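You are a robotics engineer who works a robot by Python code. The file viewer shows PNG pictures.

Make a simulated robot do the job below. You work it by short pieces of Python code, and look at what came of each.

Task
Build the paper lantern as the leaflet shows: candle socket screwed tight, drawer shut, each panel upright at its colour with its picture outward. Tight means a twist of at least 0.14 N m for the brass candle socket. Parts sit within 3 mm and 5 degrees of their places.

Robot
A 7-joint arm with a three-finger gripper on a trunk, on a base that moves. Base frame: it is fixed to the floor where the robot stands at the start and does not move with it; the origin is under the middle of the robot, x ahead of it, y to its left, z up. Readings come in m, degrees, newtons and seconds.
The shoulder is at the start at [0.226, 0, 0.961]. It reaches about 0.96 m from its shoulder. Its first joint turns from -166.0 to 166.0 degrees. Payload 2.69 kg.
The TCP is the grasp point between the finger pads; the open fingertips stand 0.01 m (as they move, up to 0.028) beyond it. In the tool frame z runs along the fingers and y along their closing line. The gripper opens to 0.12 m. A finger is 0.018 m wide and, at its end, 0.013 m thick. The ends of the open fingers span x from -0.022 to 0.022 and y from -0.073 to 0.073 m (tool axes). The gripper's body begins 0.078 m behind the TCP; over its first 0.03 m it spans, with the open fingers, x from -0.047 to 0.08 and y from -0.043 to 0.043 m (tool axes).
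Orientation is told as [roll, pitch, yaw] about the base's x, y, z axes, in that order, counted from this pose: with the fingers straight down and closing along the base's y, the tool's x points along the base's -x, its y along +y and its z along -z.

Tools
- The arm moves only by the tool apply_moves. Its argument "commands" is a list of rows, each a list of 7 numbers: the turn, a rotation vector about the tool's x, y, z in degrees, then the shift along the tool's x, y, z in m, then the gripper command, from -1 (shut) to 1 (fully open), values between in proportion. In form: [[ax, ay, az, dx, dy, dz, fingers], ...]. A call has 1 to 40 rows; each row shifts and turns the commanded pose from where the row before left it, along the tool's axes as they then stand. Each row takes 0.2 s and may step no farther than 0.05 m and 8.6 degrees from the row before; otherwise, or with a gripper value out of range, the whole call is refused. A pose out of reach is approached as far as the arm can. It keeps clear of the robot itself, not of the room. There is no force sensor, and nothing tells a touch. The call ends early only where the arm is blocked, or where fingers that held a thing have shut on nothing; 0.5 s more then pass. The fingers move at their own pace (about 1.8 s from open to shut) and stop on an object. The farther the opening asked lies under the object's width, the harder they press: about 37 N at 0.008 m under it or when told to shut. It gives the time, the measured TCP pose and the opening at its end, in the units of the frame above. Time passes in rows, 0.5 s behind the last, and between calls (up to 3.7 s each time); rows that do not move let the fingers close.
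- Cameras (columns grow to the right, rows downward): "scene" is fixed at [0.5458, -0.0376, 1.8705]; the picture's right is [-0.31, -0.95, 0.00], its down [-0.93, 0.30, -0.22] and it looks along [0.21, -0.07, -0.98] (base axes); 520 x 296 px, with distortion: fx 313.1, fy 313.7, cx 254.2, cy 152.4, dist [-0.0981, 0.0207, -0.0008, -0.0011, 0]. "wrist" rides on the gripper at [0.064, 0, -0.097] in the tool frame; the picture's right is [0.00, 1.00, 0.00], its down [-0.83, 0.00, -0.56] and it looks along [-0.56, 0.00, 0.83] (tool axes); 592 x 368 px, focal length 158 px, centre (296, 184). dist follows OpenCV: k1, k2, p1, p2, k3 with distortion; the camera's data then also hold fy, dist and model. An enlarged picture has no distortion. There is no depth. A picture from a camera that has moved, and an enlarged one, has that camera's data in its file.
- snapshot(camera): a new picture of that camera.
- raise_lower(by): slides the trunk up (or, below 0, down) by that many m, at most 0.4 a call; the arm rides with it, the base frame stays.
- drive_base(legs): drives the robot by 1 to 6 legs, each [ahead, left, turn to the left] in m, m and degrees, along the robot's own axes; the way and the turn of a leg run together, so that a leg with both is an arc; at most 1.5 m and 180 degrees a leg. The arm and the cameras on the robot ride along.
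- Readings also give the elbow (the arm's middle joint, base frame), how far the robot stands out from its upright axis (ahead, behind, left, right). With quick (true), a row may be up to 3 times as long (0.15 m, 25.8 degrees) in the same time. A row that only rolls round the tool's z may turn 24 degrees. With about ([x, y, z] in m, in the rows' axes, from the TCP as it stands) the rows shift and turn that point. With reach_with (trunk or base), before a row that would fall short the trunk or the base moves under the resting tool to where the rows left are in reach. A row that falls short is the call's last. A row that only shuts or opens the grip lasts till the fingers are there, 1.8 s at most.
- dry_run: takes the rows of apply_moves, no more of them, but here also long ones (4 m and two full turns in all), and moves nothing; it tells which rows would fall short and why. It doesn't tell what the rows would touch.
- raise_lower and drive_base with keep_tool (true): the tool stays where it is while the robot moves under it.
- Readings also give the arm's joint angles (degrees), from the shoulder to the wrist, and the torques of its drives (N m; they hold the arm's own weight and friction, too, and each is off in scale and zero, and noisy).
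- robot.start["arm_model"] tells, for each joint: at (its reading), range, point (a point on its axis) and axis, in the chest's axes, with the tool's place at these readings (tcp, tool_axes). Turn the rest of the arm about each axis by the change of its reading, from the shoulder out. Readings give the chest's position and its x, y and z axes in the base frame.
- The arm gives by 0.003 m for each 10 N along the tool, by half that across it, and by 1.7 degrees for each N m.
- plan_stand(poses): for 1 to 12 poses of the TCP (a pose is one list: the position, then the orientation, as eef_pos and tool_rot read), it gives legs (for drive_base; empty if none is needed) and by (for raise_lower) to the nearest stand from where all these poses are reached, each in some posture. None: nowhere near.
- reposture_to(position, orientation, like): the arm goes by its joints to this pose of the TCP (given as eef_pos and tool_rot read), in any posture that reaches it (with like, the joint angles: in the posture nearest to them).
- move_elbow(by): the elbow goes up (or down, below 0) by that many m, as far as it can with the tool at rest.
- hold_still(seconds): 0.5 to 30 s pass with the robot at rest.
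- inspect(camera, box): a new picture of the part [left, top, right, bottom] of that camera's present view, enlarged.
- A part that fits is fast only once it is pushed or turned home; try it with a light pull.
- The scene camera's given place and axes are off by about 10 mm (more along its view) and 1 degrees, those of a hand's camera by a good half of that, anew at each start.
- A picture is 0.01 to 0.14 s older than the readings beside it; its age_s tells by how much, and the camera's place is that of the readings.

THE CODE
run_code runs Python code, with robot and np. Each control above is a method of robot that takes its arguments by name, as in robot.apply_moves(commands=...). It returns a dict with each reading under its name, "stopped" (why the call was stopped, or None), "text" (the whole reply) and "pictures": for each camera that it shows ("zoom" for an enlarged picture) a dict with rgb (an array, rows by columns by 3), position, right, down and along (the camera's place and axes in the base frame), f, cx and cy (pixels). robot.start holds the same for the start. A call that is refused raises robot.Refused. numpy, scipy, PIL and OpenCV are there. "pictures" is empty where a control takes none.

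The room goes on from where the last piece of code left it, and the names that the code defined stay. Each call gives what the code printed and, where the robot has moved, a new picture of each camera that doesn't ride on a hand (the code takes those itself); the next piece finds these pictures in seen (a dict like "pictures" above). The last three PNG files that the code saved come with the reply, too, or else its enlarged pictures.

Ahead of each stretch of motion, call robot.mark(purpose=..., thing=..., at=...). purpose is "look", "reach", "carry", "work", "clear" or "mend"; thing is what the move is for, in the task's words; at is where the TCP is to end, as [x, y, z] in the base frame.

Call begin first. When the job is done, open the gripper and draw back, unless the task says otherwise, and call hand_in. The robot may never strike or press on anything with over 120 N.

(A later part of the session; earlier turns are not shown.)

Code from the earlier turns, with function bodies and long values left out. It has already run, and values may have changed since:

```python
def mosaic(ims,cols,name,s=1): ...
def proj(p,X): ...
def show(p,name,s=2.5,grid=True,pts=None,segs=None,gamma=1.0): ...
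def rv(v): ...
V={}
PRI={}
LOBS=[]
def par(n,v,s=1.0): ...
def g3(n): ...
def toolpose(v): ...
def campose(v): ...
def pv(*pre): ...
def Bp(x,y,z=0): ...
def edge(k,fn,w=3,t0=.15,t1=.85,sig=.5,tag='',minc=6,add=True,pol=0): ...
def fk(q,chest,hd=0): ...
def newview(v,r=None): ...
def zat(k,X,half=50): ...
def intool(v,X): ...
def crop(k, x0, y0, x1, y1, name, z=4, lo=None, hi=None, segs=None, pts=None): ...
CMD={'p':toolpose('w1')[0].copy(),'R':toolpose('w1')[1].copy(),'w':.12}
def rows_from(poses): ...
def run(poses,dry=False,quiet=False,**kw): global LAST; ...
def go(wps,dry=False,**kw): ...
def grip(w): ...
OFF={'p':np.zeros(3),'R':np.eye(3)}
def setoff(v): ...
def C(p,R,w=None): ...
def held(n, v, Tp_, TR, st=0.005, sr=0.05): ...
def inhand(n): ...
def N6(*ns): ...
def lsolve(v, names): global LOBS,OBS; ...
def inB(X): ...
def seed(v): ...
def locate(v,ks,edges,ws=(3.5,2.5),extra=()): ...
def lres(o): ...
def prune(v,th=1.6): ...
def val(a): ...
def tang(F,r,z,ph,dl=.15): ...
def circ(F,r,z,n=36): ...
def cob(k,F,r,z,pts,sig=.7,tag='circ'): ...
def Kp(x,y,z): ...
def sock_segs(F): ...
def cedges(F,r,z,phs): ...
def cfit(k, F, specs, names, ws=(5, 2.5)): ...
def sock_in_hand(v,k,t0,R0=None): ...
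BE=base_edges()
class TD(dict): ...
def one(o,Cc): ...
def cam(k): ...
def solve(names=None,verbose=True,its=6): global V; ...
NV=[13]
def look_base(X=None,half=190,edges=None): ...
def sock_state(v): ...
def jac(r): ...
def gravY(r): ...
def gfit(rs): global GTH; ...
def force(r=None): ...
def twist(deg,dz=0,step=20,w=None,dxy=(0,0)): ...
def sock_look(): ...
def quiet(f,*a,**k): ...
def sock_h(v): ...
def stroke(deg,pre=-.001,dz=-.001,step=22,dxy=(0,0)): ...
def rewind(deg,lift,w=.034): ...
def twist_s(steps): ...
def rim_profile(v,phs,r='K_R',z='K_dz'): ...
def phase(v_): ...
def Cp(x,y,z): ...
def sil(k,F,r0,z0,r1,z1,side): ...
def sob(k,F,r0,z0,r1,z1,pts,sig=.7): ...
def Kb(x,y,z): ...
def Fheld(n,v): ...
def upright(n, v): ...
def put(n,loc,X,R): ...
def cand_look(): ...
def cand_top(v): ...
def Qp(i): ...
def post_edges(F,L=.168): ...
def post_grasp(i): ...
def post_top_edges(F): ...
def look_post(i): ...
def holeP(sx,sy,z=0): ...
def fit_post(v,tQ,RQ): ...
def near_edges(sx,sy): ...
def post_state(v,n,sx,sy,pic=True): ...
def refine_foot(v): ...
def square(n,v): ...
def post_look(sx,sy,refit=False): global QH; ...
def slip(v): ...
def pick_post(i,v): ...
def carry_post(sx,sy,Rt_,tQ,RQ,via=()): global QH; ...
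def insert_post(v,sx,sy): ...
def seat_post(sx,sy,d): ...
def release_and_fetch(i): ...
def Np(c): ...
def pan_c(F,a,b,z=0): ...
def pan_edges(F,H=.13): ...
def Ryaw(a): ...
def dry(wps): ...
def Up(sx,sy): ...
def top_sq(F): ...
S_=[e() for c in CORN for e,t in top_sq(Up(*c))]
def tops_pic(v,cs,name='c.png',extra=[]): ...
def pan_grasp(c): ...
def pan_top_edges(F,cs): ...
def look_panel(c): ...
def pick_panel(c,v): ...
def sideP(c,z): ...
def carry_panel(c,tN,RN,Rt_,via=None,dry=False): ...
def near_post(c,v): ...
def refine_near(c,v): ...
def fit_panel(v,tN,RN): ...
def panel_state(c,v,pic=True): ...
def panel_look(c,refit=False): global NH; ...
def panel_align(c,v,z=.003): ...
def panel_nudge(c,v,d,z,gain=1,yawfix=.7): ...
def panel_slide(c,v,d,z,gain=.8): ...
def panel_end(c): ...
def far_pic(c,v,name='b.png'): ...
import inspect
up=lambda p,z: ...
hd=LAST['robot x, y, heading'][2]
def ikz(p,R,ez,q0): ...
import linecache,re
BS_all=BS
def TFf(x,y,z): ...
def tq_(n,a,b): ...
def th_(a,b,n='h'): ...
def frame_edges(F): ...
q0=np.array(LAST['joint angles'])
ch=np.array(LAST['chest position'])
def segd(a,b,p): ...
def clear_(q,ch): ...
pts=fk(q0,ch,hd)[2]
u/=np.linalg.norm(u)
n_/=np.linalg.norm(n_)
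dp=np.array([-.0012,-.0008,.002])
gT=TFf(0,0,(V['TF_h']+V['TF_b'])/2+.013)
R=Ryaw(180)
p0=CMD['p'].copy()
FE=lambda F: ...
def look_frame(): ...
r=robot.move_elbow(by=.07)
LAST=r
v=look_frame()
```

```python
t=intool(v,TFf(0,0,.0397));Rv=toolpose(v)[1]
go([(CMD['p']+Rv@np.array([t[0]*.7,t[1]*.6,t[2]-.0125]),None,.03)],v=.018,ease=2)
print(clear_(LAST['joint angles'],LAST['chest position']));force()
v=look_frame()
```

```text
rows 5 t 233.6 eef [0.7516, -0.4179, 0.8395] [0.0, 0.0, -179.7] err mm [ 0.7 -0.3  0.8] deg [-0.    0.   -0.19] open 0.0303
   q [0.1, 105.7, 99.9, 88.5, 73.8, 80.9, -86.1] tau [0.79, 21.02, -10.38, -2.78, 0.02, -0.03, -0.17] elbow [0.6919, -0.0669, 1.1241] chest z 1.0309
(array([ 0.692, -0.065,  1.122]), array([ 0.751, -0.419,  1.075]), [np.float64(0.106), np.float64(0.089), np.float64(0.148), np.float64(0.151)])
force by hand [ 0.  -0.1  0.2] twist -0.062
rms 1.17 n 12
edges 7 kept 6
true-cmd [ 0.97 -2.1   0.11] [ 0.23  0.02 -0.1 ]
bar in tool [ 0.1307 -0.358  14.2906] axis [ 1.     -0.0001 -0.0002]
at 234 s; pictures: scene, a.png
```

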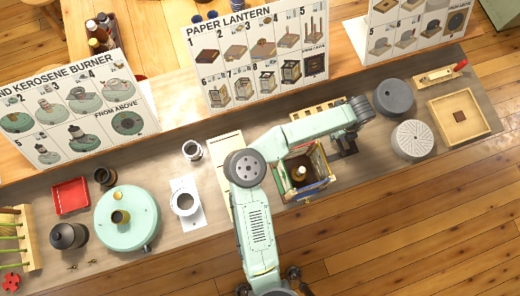

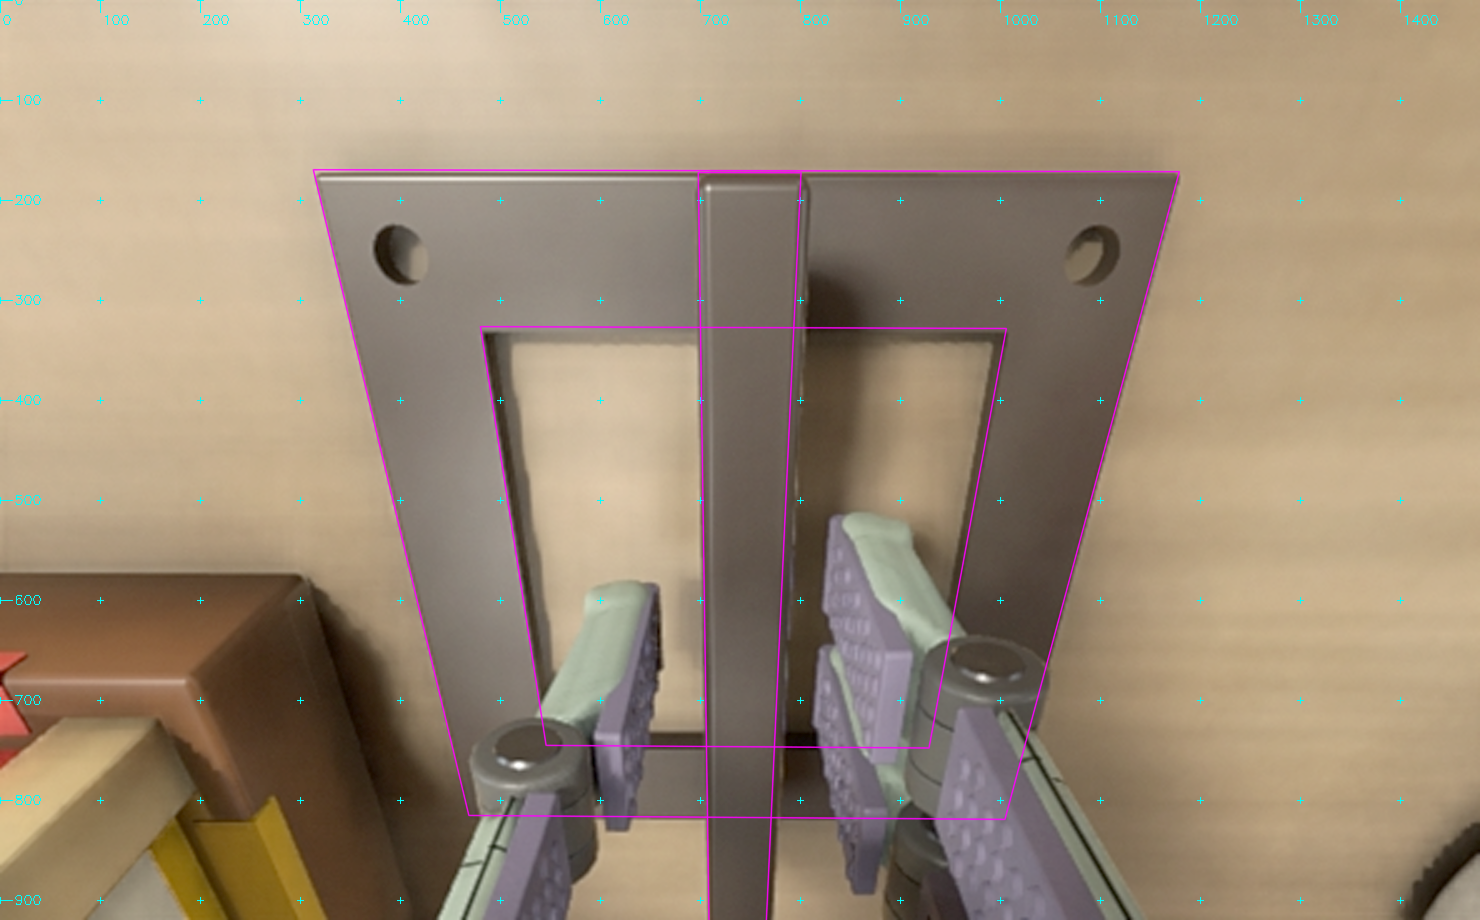

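```python
tT=intool(v,TFf(0,0,0));tT[1]=0;RT=toolpose(v)[1].T@rv([0,0,V['TF_th']])
grip(0);assert .008<LAST['opening']<.015
Rt_=Ryaw(90);pf=Bp(0,0,V['U_z']+.006)-Rt_@tT
robot.mark(purpose='carry',thing='top frame',at=pf.tolist())
OFF['p']=np.array([.0005,-.0005,0]);OFF['R']=np.eye(3);p0=CMD['p'].copy();zt=pf[2]+.045
go([(np.array([p0[0],p0[1],zt]),None,None),C(pf+[0,0,.045],Rt_),C(pf+[0,0,.022],Rt_)],blend=[.02,.015],v=.035,ease=3)
force()
NV[0]+=1;v='w%d'%NV[0];quiet(newview,v);seed(v);k=v+'_p';zat(k,Bp(0,-.025,.185),150)
FT=held('ft'+v,v,tT,RT,.001,.01)
show(k,'a.png',2.5,segs=[e() for e,t in FE(FT)]+S_+[e() for e,t in BS_all],gamma=.8)
```

```text
rows 1 t 234.6 eef [0.7515, -0.418, 0.8393] [0.0, 0.0, -179.7] err mm [ 0.6 -0.4  0.6] deg [-0.    0.   -0.19] open 0.0139
   q [0.1, 105.7, 99.9, 88.5, 73.8, 80.9, -86.1] tau [0.76, 21.25, -10.51, -3.09, -0.09, -0.02, -0.08] elbow [0.6919, -0.0669, 1.1241] chest z 1.0309
rows 22 t 239.3 eef [0.6688, -0.2405, 1.0686] [0.2, 0.1, 90.6] err mm [0.2 1.  1.6] deg [-0.1   0.2   0.11] open 0.0139
   q [-27.7, 110.8, 61.0, 109.2, 59.1, 108.1, -2.4] tau [0.98, 14.83, -9.2, -4.62, -0.01, -0.08, -0.12] elbow [0.6501, 0.0971, 1.1724] chest z 1.0315
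force by hand [-0.2 -0.5  0.9] twist -0.012
at 239 s; pictures: scene, a.png
```

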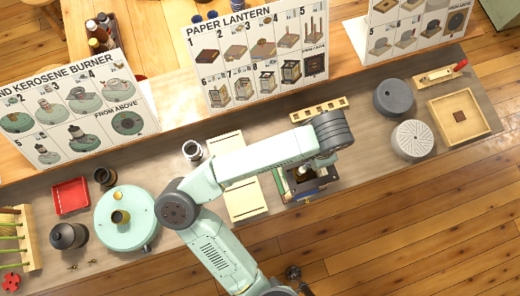

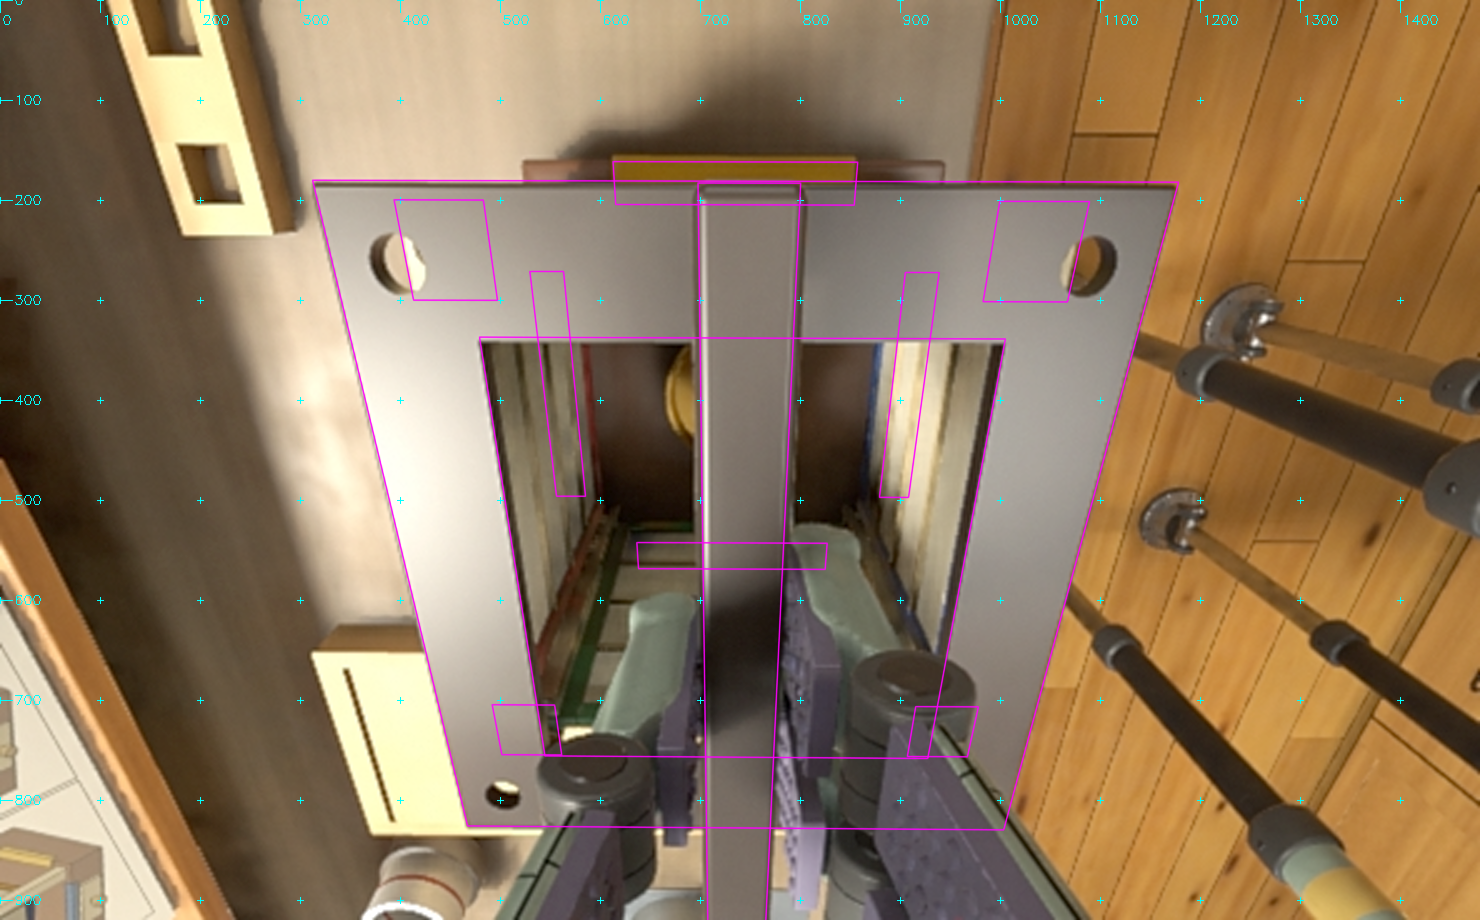

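```python
V['TF_w']=.007
print([t for e,t in BE])
BY=[(e,t) for e,t in BS_all if t in('st_oy','st_ay','st_by')]
zat(v+'_y',Bp(0,-.075,0),60)
zat(v+'_h1',FT(.06,.06,0),49);zat(v+'_h2',FT(.06,-.06,0),49);zat(v+'_h3',FT(-.06,.06,0),49)
def hole(F,a,b): return lambda x,y,z:F(a*V['TF_p']+x,b*V['TF_p']+y,z)
def ov(F): return [s for a in(1,-1) for b in(1,-1) for z in(0,-.008) for s in circ(hole(F,a,b),.00475,z)]+S_+[s for a in(1,-1) for b in(1,-1) for s in circ(Up(a,b),.0015,.016)]+[e() for e,t in FE(F)]
mosaic([show(v+'_y',None,1.25,False,segs=[e() for e,t in BE])]+[show(v+'_h%d'%i,None,1.25,False,segs=ov(FT)) for i in(1,2,3)],2,'a.png')
```

```text
['st_ib', 'st_ob', 'st_ab', 'st_bb', 'st_ir', 'st_or', 'st_ar', 'st_br', 'st_ig', 'st_og', 'st_ag', 'st_bg', 'st_iy', 'st_oy', 'st_ay', 'st_by', 'ho-1-1(-1, -1)(-1, 1)', 'ho-1-1(-1, 1)(1, 1)', 'ho-1-1(1, 1)(1, -1)', 'ho-1-1(1, -1)(-1, -1)', 'ho-11(-1, -1)(-1, 1)', 'ho-11(-1, 1)(1, 1)', 'ho-11(1, 1)(1, -1)', 'ho-11(1, -1)(-1, -1)', 'ho1-1(-1, -1)(-1, 1)', 'ho1-1(-1, 1)(1, 1)', 'ho1-1(1, 1)(1, -1)', 'ho1-1(1, -1)(-1, -1)', 'ho11(-1, -1)(-1, 1)', 'ho11(-1, 1)(1, 1)', 'ho11(1, 1)(1, -1)', 'ho11(1, -1)(-1, -1)']
at 239 s; pictures: a.png
```

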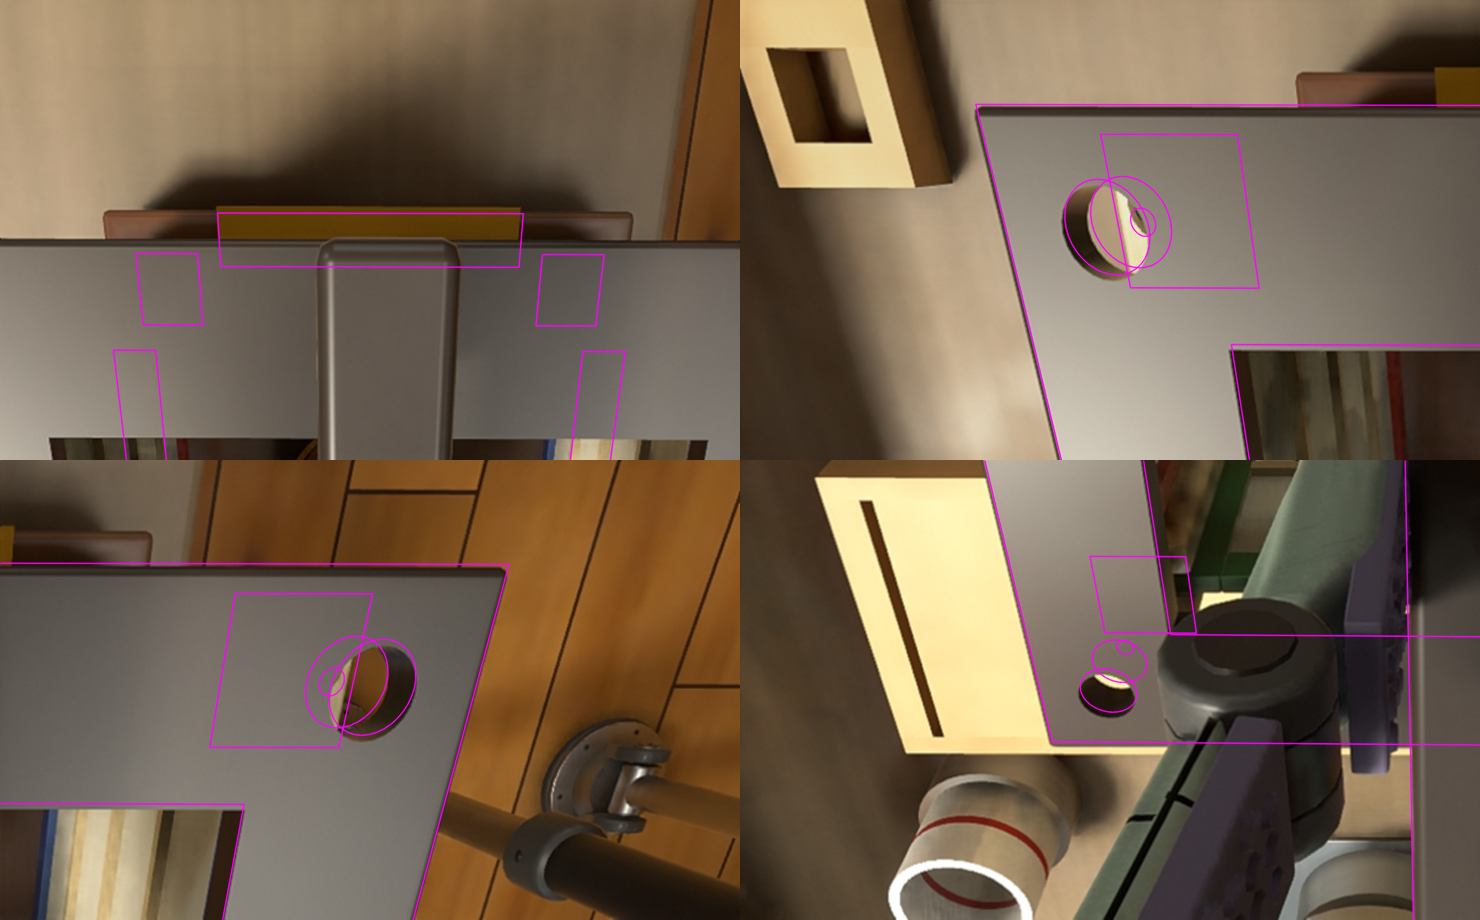

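```python
par('TF_r',.00475,.0005)
nT='ft'+v;A_=list(range(0,360,15))
for rep_ in range(2):
    for i,(a,b) in enumerate([(1,1),(1,-1),(-1,1)]):
        quiet(cfit,v+'_h%d'%(i+1),hole(FT,a,b),[('TF_r',0,A_)],N6(nT)+['TF_r'],ws=(5,2.5) if rep_==0 else (2,))
pv('TF_r');print(inhand(nT),tT)
for a in'xy': PRI[v+'t.'+a]=(0,.001)
for w in(6,2.5):
    LOBS[:]=[o for o in LOBS if not(o[0]==v+'_y')]
    print([edge(v+'_y',e,w,*((.15,.85) if t=='st_oy' else (0,1)),tag='L:'+t,minc=4) is not None for e,t in BY])
    quiet(lsolve,v,N6(v))
setoff(v);print(g3(v+'t'),g3(v+'r'))
def frame_state(v):
    F=Fheld(nT,v);o=[]
    for a in(1,-1):
        for b in(1,-1):
            X=F(a*V['TF_p'],b*V['TF_p'],-.008);s=np.sign(inB(X)[:2]).astype(int);o.append(X-Up(*s)(0,0,0));print(s,(o[-1]*1000).round(2))
    return np.mean(o,0)
d=frame_state(v)
def hpic(v,F):
    ims=[]
    for i,(a,b) in enumerate([(1,1),(1,-1)]):
        k=v+'_h%d'%(i+1);q=(proj(cam(k),hole(F,a,b)(0,0,0))*2.5).astype(int);bx=(q[0]-170,q[1]-120,q[0]+170,q[1]+120)
        ims+=[crop(k,*bx,None,2,0,255),crop(k,*bx,None,2,0,255,segs=ov(F))]
    mosaic(ims,2,'a.png')
hpic(v,FT)
```

```text
TF_r=0.0047(0.0)
(array([-0.0004, -0.0001,  0.0532]), array([[ 1.    ,  0.0009, -0.0013],
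       [ 0.0009, -1.    , -0.0003],
       [-0.0013,  0.0003, -1.    ]])) [0.0001 0.     0.054 ]
[True, True, True]
[True, True, True]
true-cmd [0.63 1.3  2.09] [-0.04  0.22  0.18]
[0.0003 0.0007 0.0002] [ 0.0004 -0.0002  0.0001]
[ 1 -1] [ 0.29  2.27 22.72]
[-1 -1] [-0.06  1.99 23.22]
[1 1] [ 0.01  2.63 22.5 ]
[-1  1] [-0.34  2.35 23.  ]
at 239 s; pictures: a.png
```

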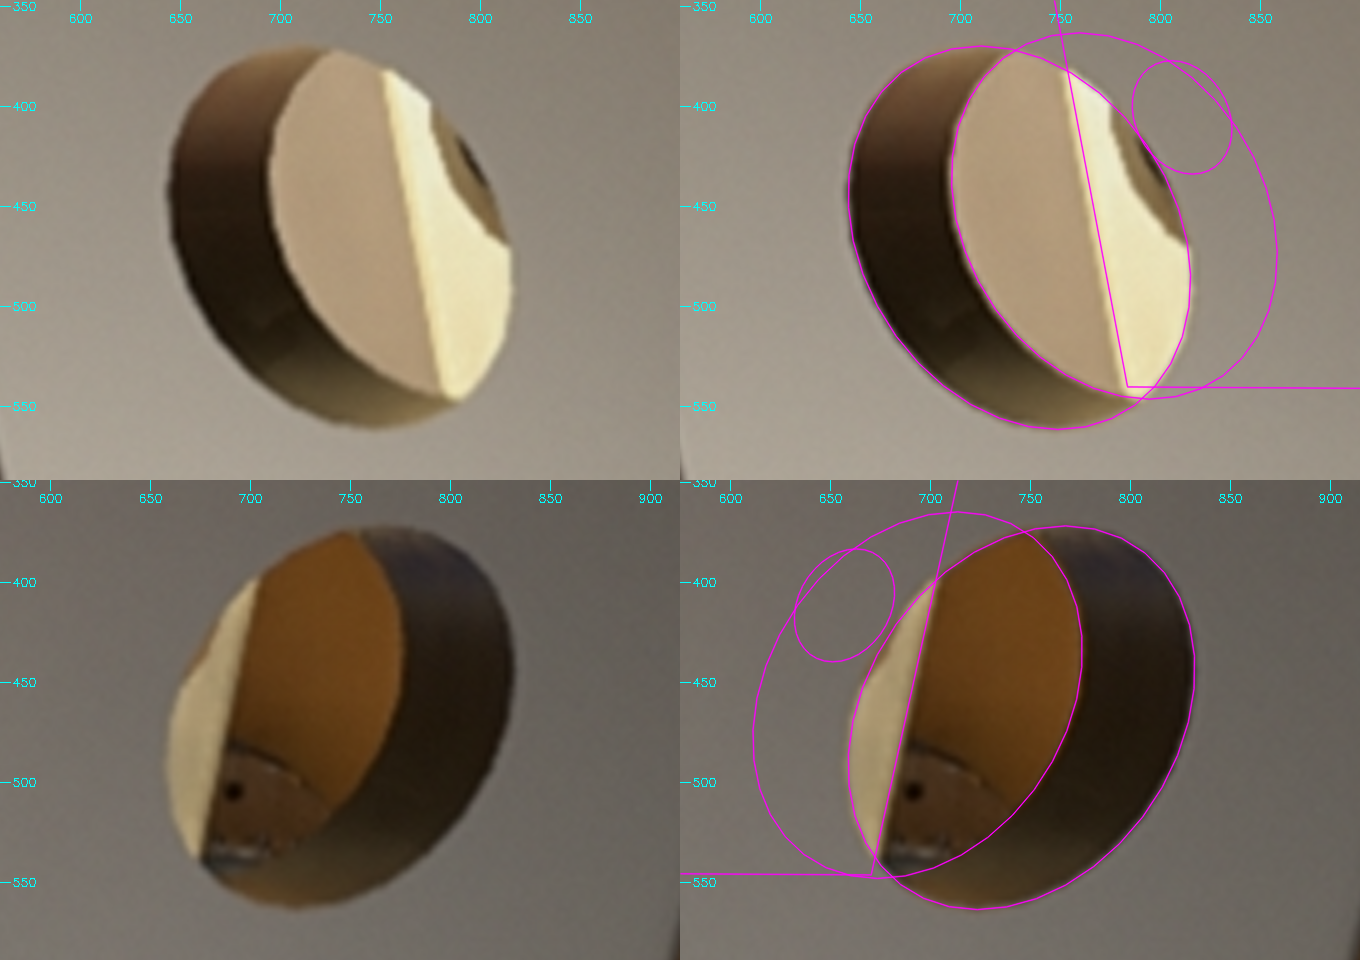

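```python
p0=CMD['p']+[0,-.0011,0]
run([(p0+[0,0,z],CMD['R'],0) for z in(-.002,-.0055,-.008)]);force()
def frame_look():
    NV[0]+=1;v='w%d'%NV[0];quiet(newview,v);seed(v);F=Fheld(nT,v)
    zat(v+'_y',Bp(0,-.075,0),60)
    zat(v+'_h1',F(.06,.06,0),49);zat(v+'_h2',F(.06,-.06,0),49);zat(v+'_h3',F(-.06,.06,0),49)
    for a in'xy': PRI[v+'t.'+a]=(0,.001)
    for w in(6,2.5):
        LOBS[:]=[o for o in LOBS if not(o[0]==v+'_y')]
        [edge(v+'_y',e,w,*((.15,.85) if t=='st_oy' else (0,1)),tag='L:'+t,minc=4) is not None for e,t in BY]
        quiet(lsolve,v,N6(v))
    setoff(v);d=frame_state(v);hpic(v,F);return v,d
v,d=frame_look()
```

```text
rows 3 t 240.2 eef [0.6702, -0.2421, 1.06] [0.1, 0.2, 90.6] err mm [1.6 0.5 1. ] deg [-0.2   0.1   0.11] open 0.0139
   q [-27.7, 110.2, 61.8, 110.1, 59.9, 107.2, -2.7] tau [0.59, 14.65, -9.28, -4.26, -0.01, -0.1, -0.12] elbow [0.6529, 0.0963, 1.1711] chest z 1.0314
force by hand [-0.1 -0.2  0.4] twist -0.012
true-cmd [1.26 0.79 0.82] [-0.1   0.13  0.16]
[ 1 -1] [ 1.    0.57 13.62]
[-1 -1] [ 0.64  0.35 13.93]
[1 1] [ 0.77  0.92 13.26]
[-1  1] [ 0.42  0.7  13.57]
at 240 s; pictures: scene, a.png
```

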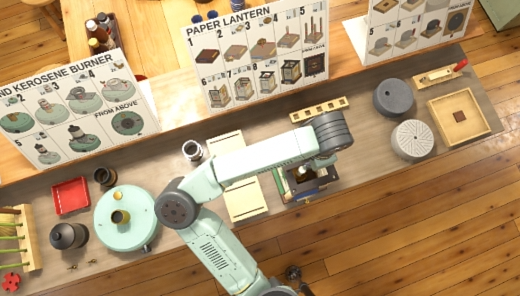

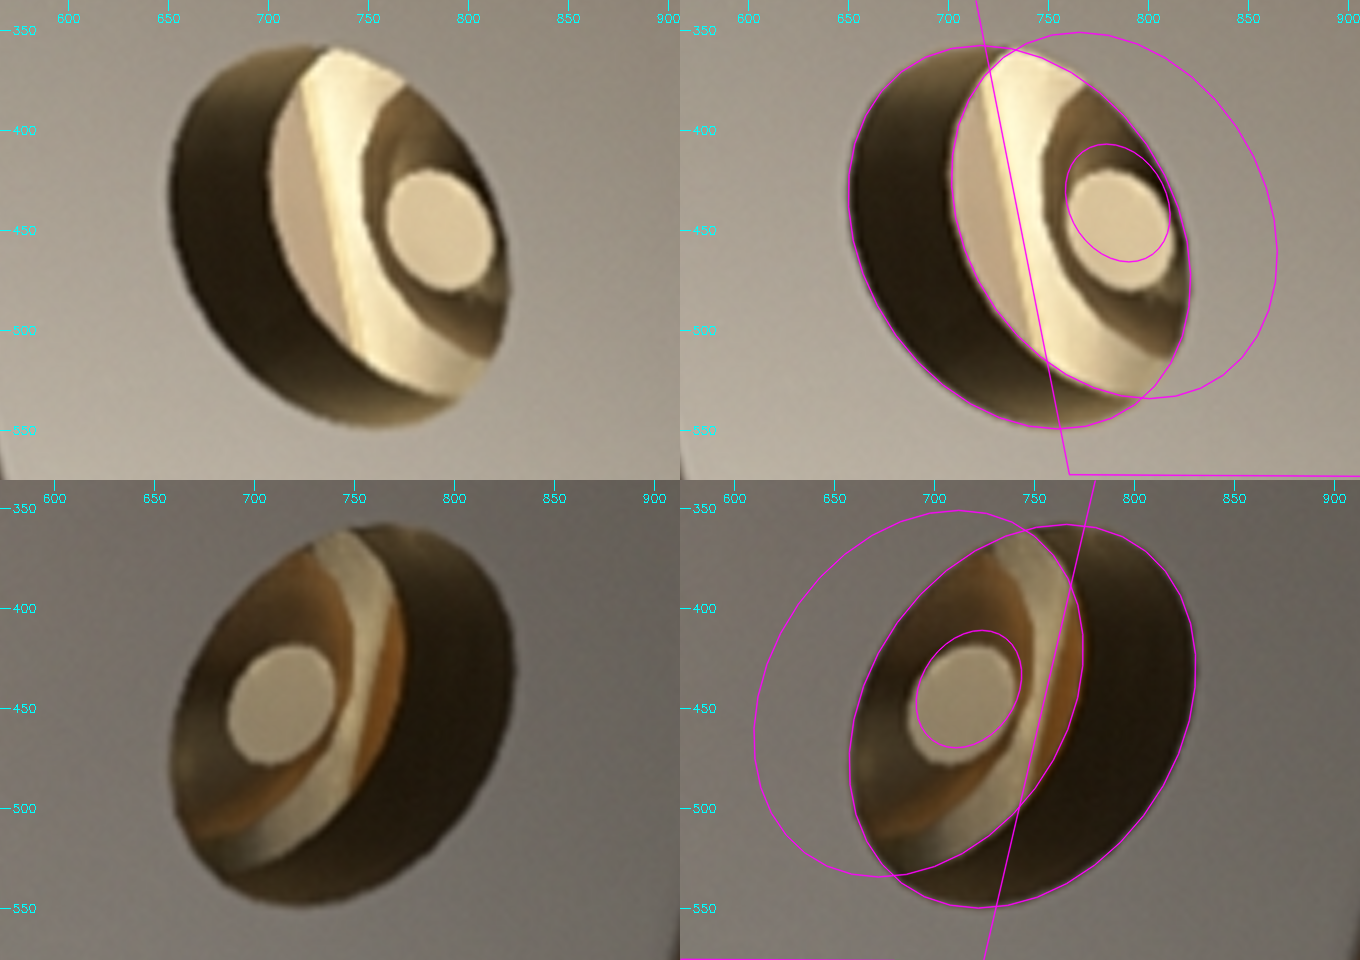

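```python
robot.mark(purpose='work',thing='top frame',at=[.669,-.242,1.046])
p0=CMD['p']+[-.0005,0,0]
run([(p0+[0,0,z],CMD['R'],0) for z in(-.0015,-.004,-.007,-.010,-.013,-.015,-.0165)]);force()
v,d=frame_look()
F=Fheld(nT,v);show(v+'_h3','b.png',2,False,segs=ov(F))
```

```text
rows 7 t 241.9 eef [0.6688, -0.2426, 1.0472] [0.0, 0.0, 90.6] err mm [ 0.7 -0.   4.7] deg [-0.   -0.    0.11] open 0.0139
   q [-27.8, 109.3, 62.9, 111.8, 60.9, 106.0, -3.3] tau [1.39, 11.57, -4.88, -2.11, -0.04, -0.21, -0.09] elbow [0.6547, 0.0999, 1.1641] chest z 1.0318
force by hand [ -0.4  -1.2 -13.9] twist 0.018
true-cmd [ 0.13 -0.32  4.64] [0.   0.03 0.18]
[ 1 -1] [-0.51 -0.41  0.94]
[-1 -1] [-0.87 -0.67  1.03]
[1 1] [-0.78 -0.05  0.79]
[-1  1] [-1.13 -0.32  0.89]
at 242 s; pictures: scene, a.png, b.png
```

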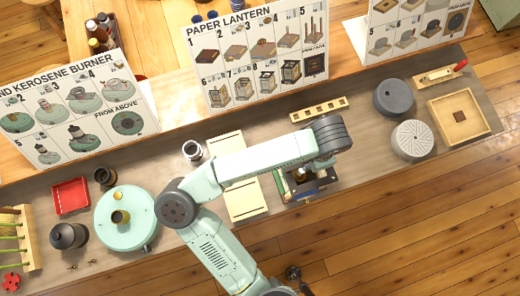

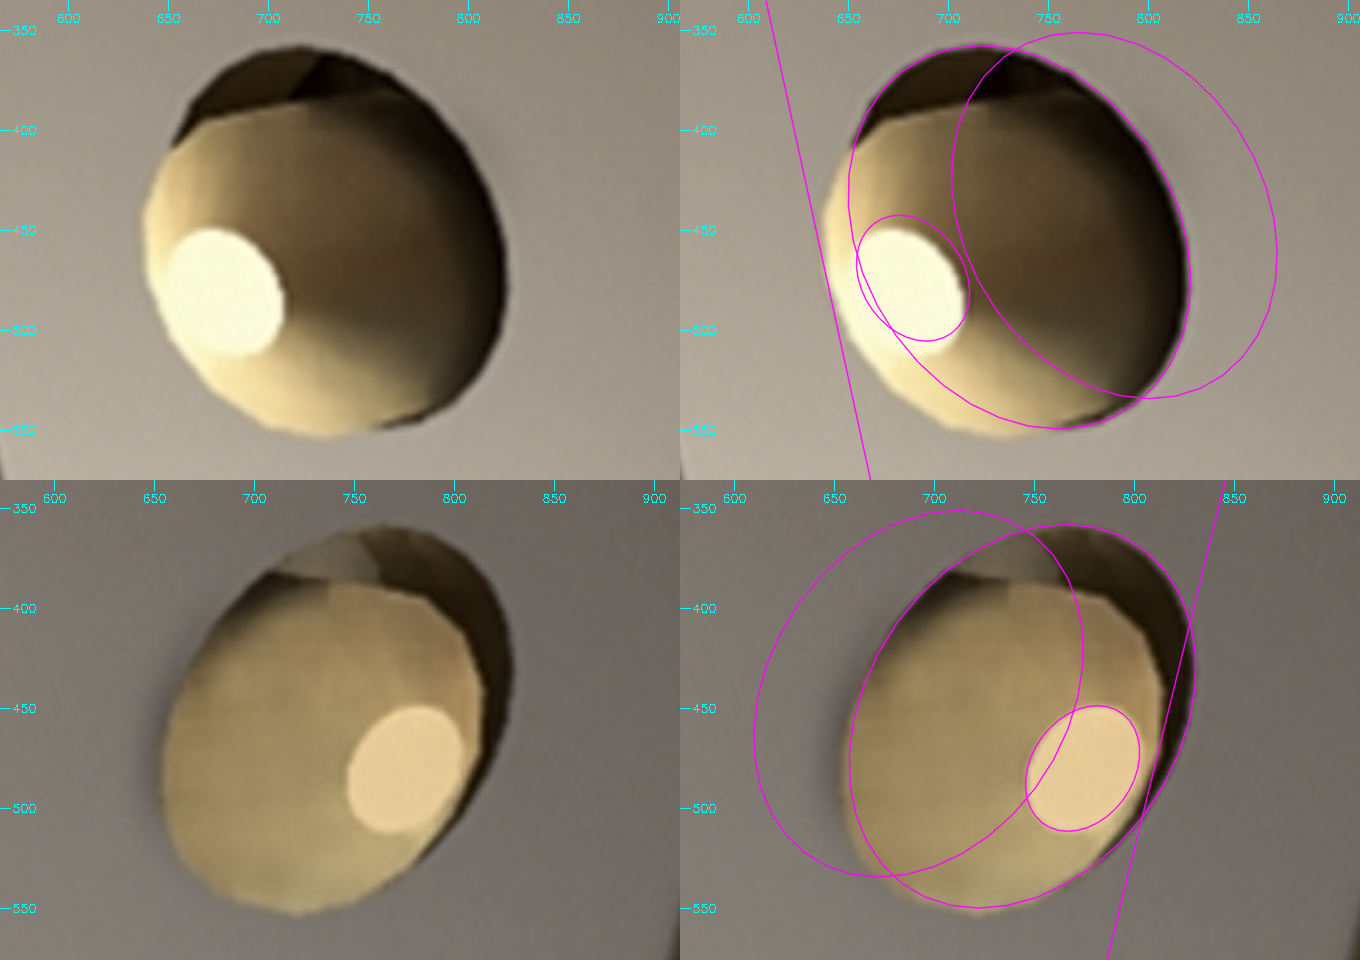

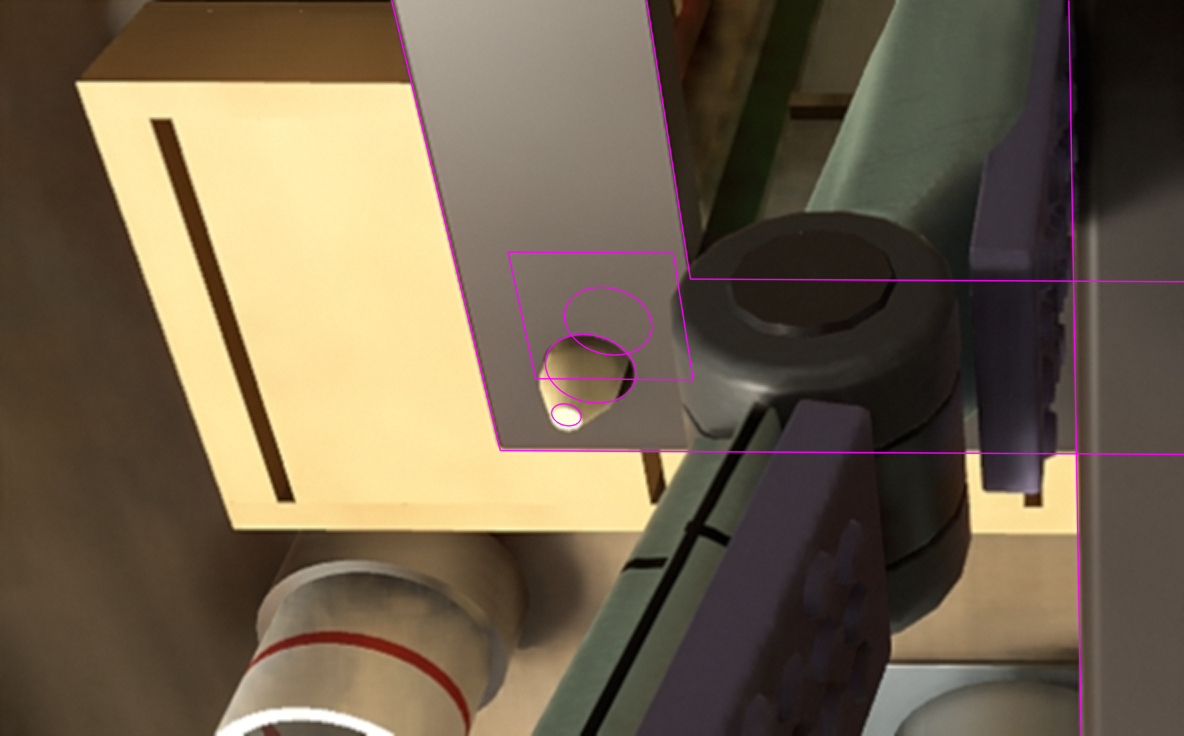

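```python
pz=CMD['p'].copy()+[.0003,.0004,0]
run([(pz+[0,0,z],CMD['R'],0) for z in(.004,.007)]);force()
v,d=frame_look()
```

```text
rows 2 t 242.7 eef [0.6687, -0.2421, 1.0502] [0.2, 0.1, 90.4] err mm [0.3 0.1 0.7] deg [-0.1   0.2  -0.09] open 0.0139
   q [-27.9, 109.5, 62.6, 111.3, 60.6, 106.4, -3.0] tau [0.3, 15.31, -9.06, -3.86, -0.14, 0.13, -0.05] elbow [0.6531, 0.0997, 1.1671] chest z 1.0314
force by hand [-0.7  0.9  0.4] twist 0.058
true-cmd [ 0.81 -0.13  0.53] [-0.06  0.18  0.07]
[ 1 -1] [ 0.19 -0.01  3.74]
[-1 -1] [-0.17 -0.05  4.15]
[1 1] [0.16 0.34 3.45]
[-1  1] [-0.2   0.31  3.87]
at 243 s; pictures: scene, a.png
```

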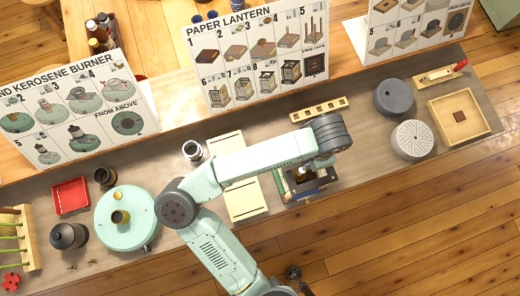

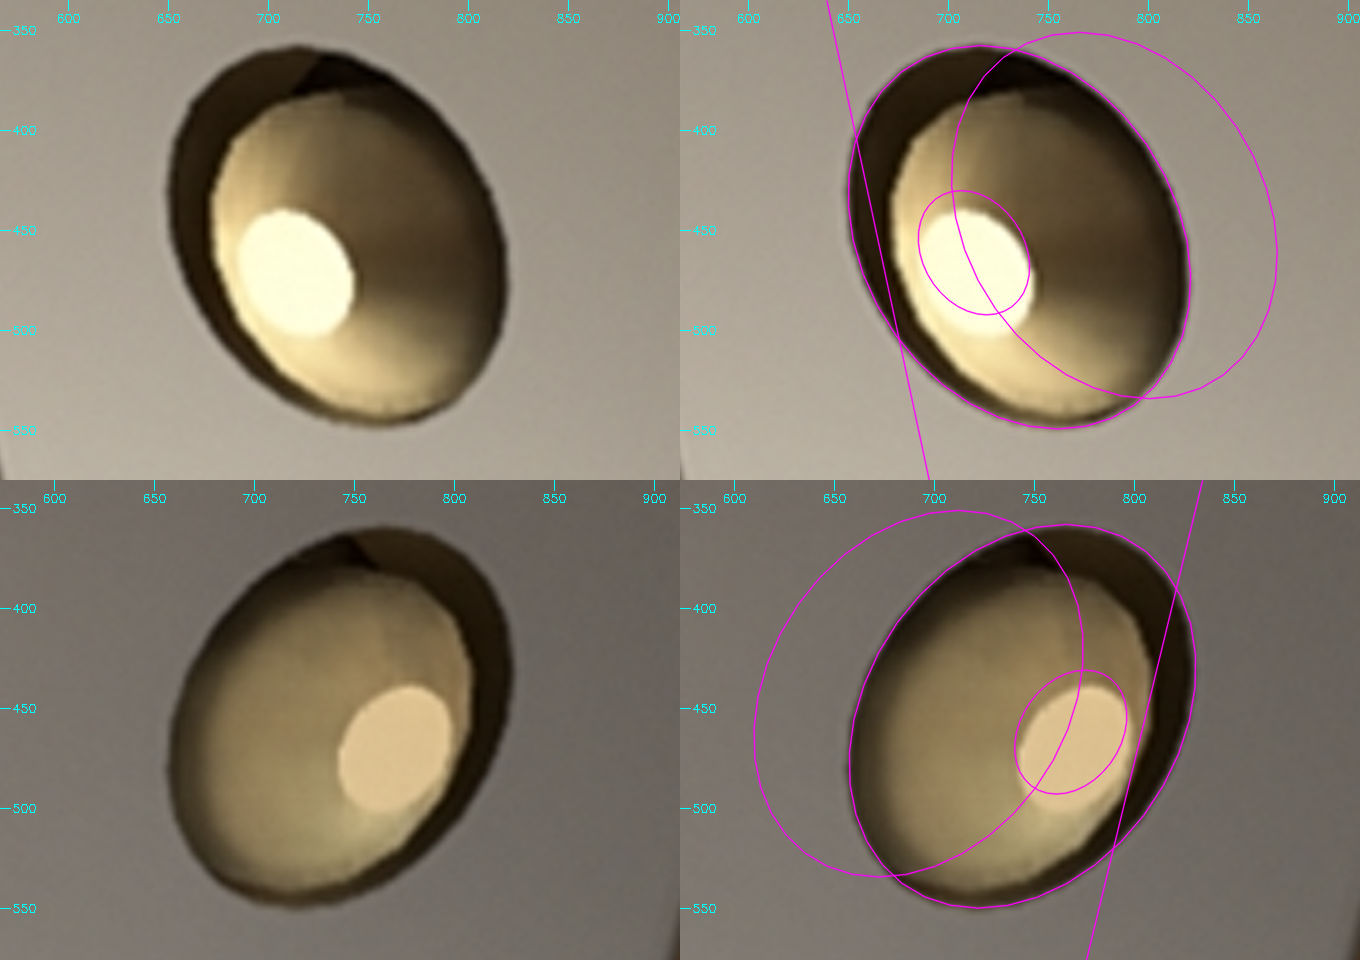

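```python
run([(pz+[0,.0002,z],CMD['R'],0) for z in(.003,-.0005,-.003)]);force()
v,d=frame_look()
```

```text
rows 3 t 243.5 eef [0.6685, -0.243, 1.0482] [0.1, 0.1, 90.4] err mm [ 0.1 -1.   8.7] deg [-0.1   0.1  -0.09] open 0.0139
   q [-28.1, 109.2, 62.9, 111.8, 60.9, 106.1, -3.0] tau [1.26, 12.38, -4.35, -1.0, -0.15, -0.04, -0.15] elbow [0.6534, 0.1016, 1.1647] chest z 1.0323
force by hand [ -1.5  -0.3 -15.4] twist -0.042
true-cmd [0.49 0.44 7.76] [-0.01  0.13  0.15]
[ 1 -1] [0.01 0.91 0.96]
[-1 -1] [-0.34  0.69  1.27]
[1 1] [-0.2   1.26  0.78]
[-1  1] [-0.56  1.05  1.09]
at 244 s; pictures: scene, a.png
```

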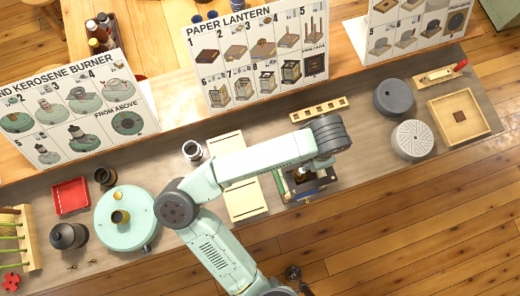

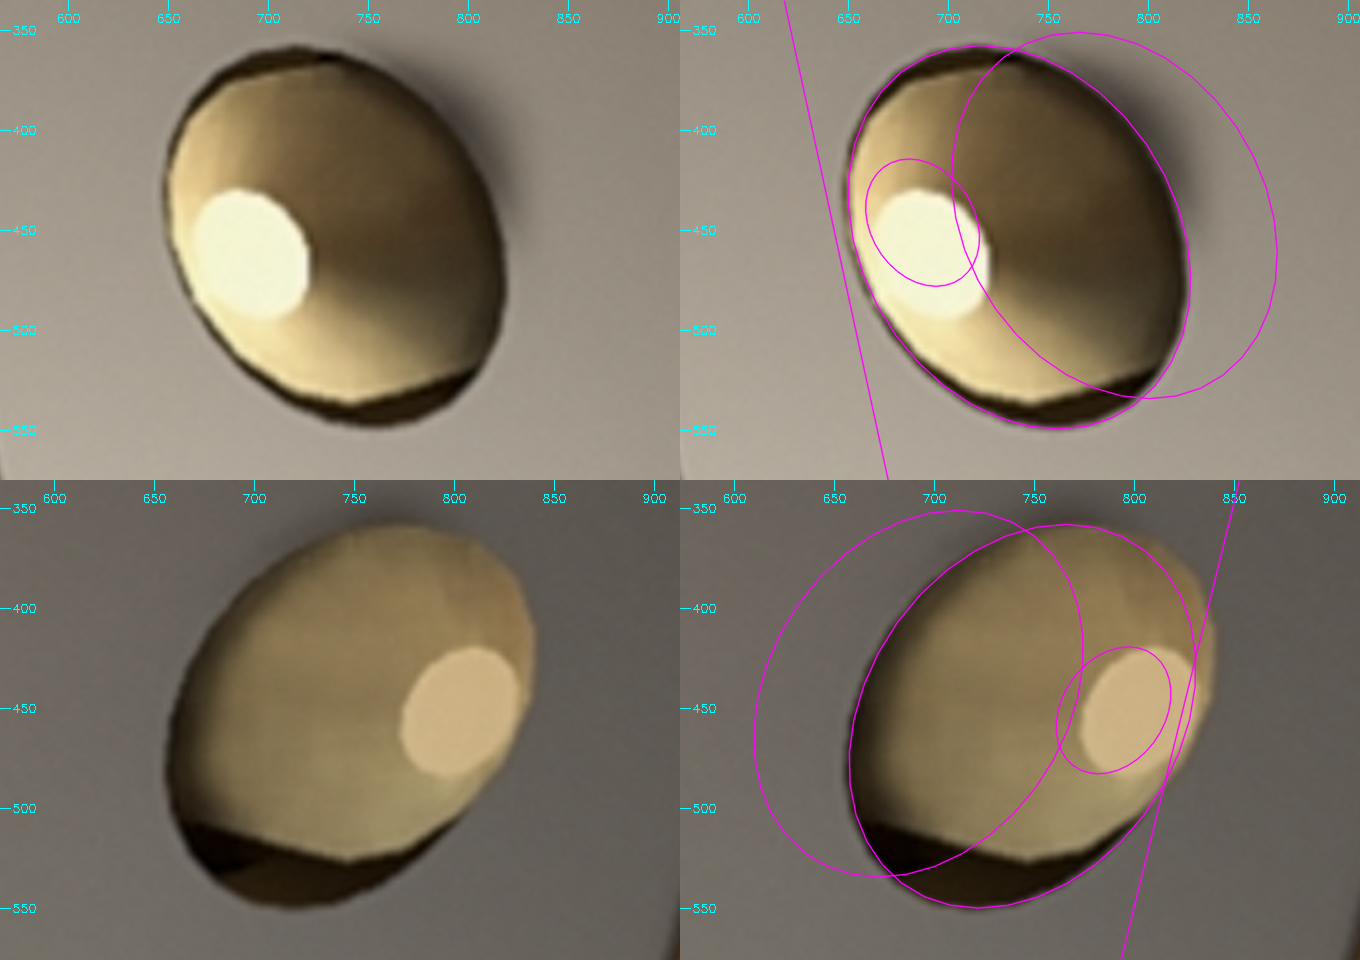

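```python
pe=np.array([.50,-.26,1.14])
robot.mark(purpose='clear',thing='top frame',at=pe.tolist())
p1=pz+[0,-.0002,.003]
run([(p1,CMD['R'],0),(p1,CMD['R'],.036)])
go([(p1+[0,0,.075],None,.06),(pe,None,.10)],blend=[.03],v=.04,ease=2)
NV[0]+=1;v='w%d'%NV[0];quiet(newview,v)
zat('s%d_end'%NV[0],Bp(0,0,.1),52);zat(v+'_end',Bp(0,0,.09),130)
FF=lambda x,y,z:Bp(y,-x,z+V['U_z']+.008)
show('s%d_end'%NV[0],'a.png',2.5,False)
show(v+'_end','b.png',2.5,False,gamma=.8)
show(v+'_end','c.png',2.5,False,gamma=.8,segs=[e() for e,t in frame_edges(FF)]+[e() for e,t in BS_all])
```

```text
rows 2 t 244.4 eef [0.6688, -0.2422, 1.0462] [0.1, 0.1, 90.4] err mm [0.4 0.2 0.7] deg [-0.1   0.1  -0.09] open 0.0356
   q [-28.0, 109.3, 62.8, 111.7, 60.9, 106.1, -3.0] tau [0.54, 14.0, -8.94, -4.29, -0.11, -0.03, -0.09] elbow [0.654, 0.1012, 1.1672] chest z 1.0318
rows 9 t 246.7 eef [0.5007, -0.2593, 1.1402] [0.1, 0.2, 90.4] err mm [0.7 0.7 0.2] deg [-0.2   0.1  -0.09] open 0.0995
   q [-21.3, 121.8, 46.2, 115.7, 40.0, 107.3, -26.1] tau [0.75, 9.99, -7.0, -6.01, -0.18, -0.11, -0.15] elbow [0.6253, 0.0525, 1.2429] chest z 1.0314
at 247 s; pictures: scene, a.png, b.png, c.png
```

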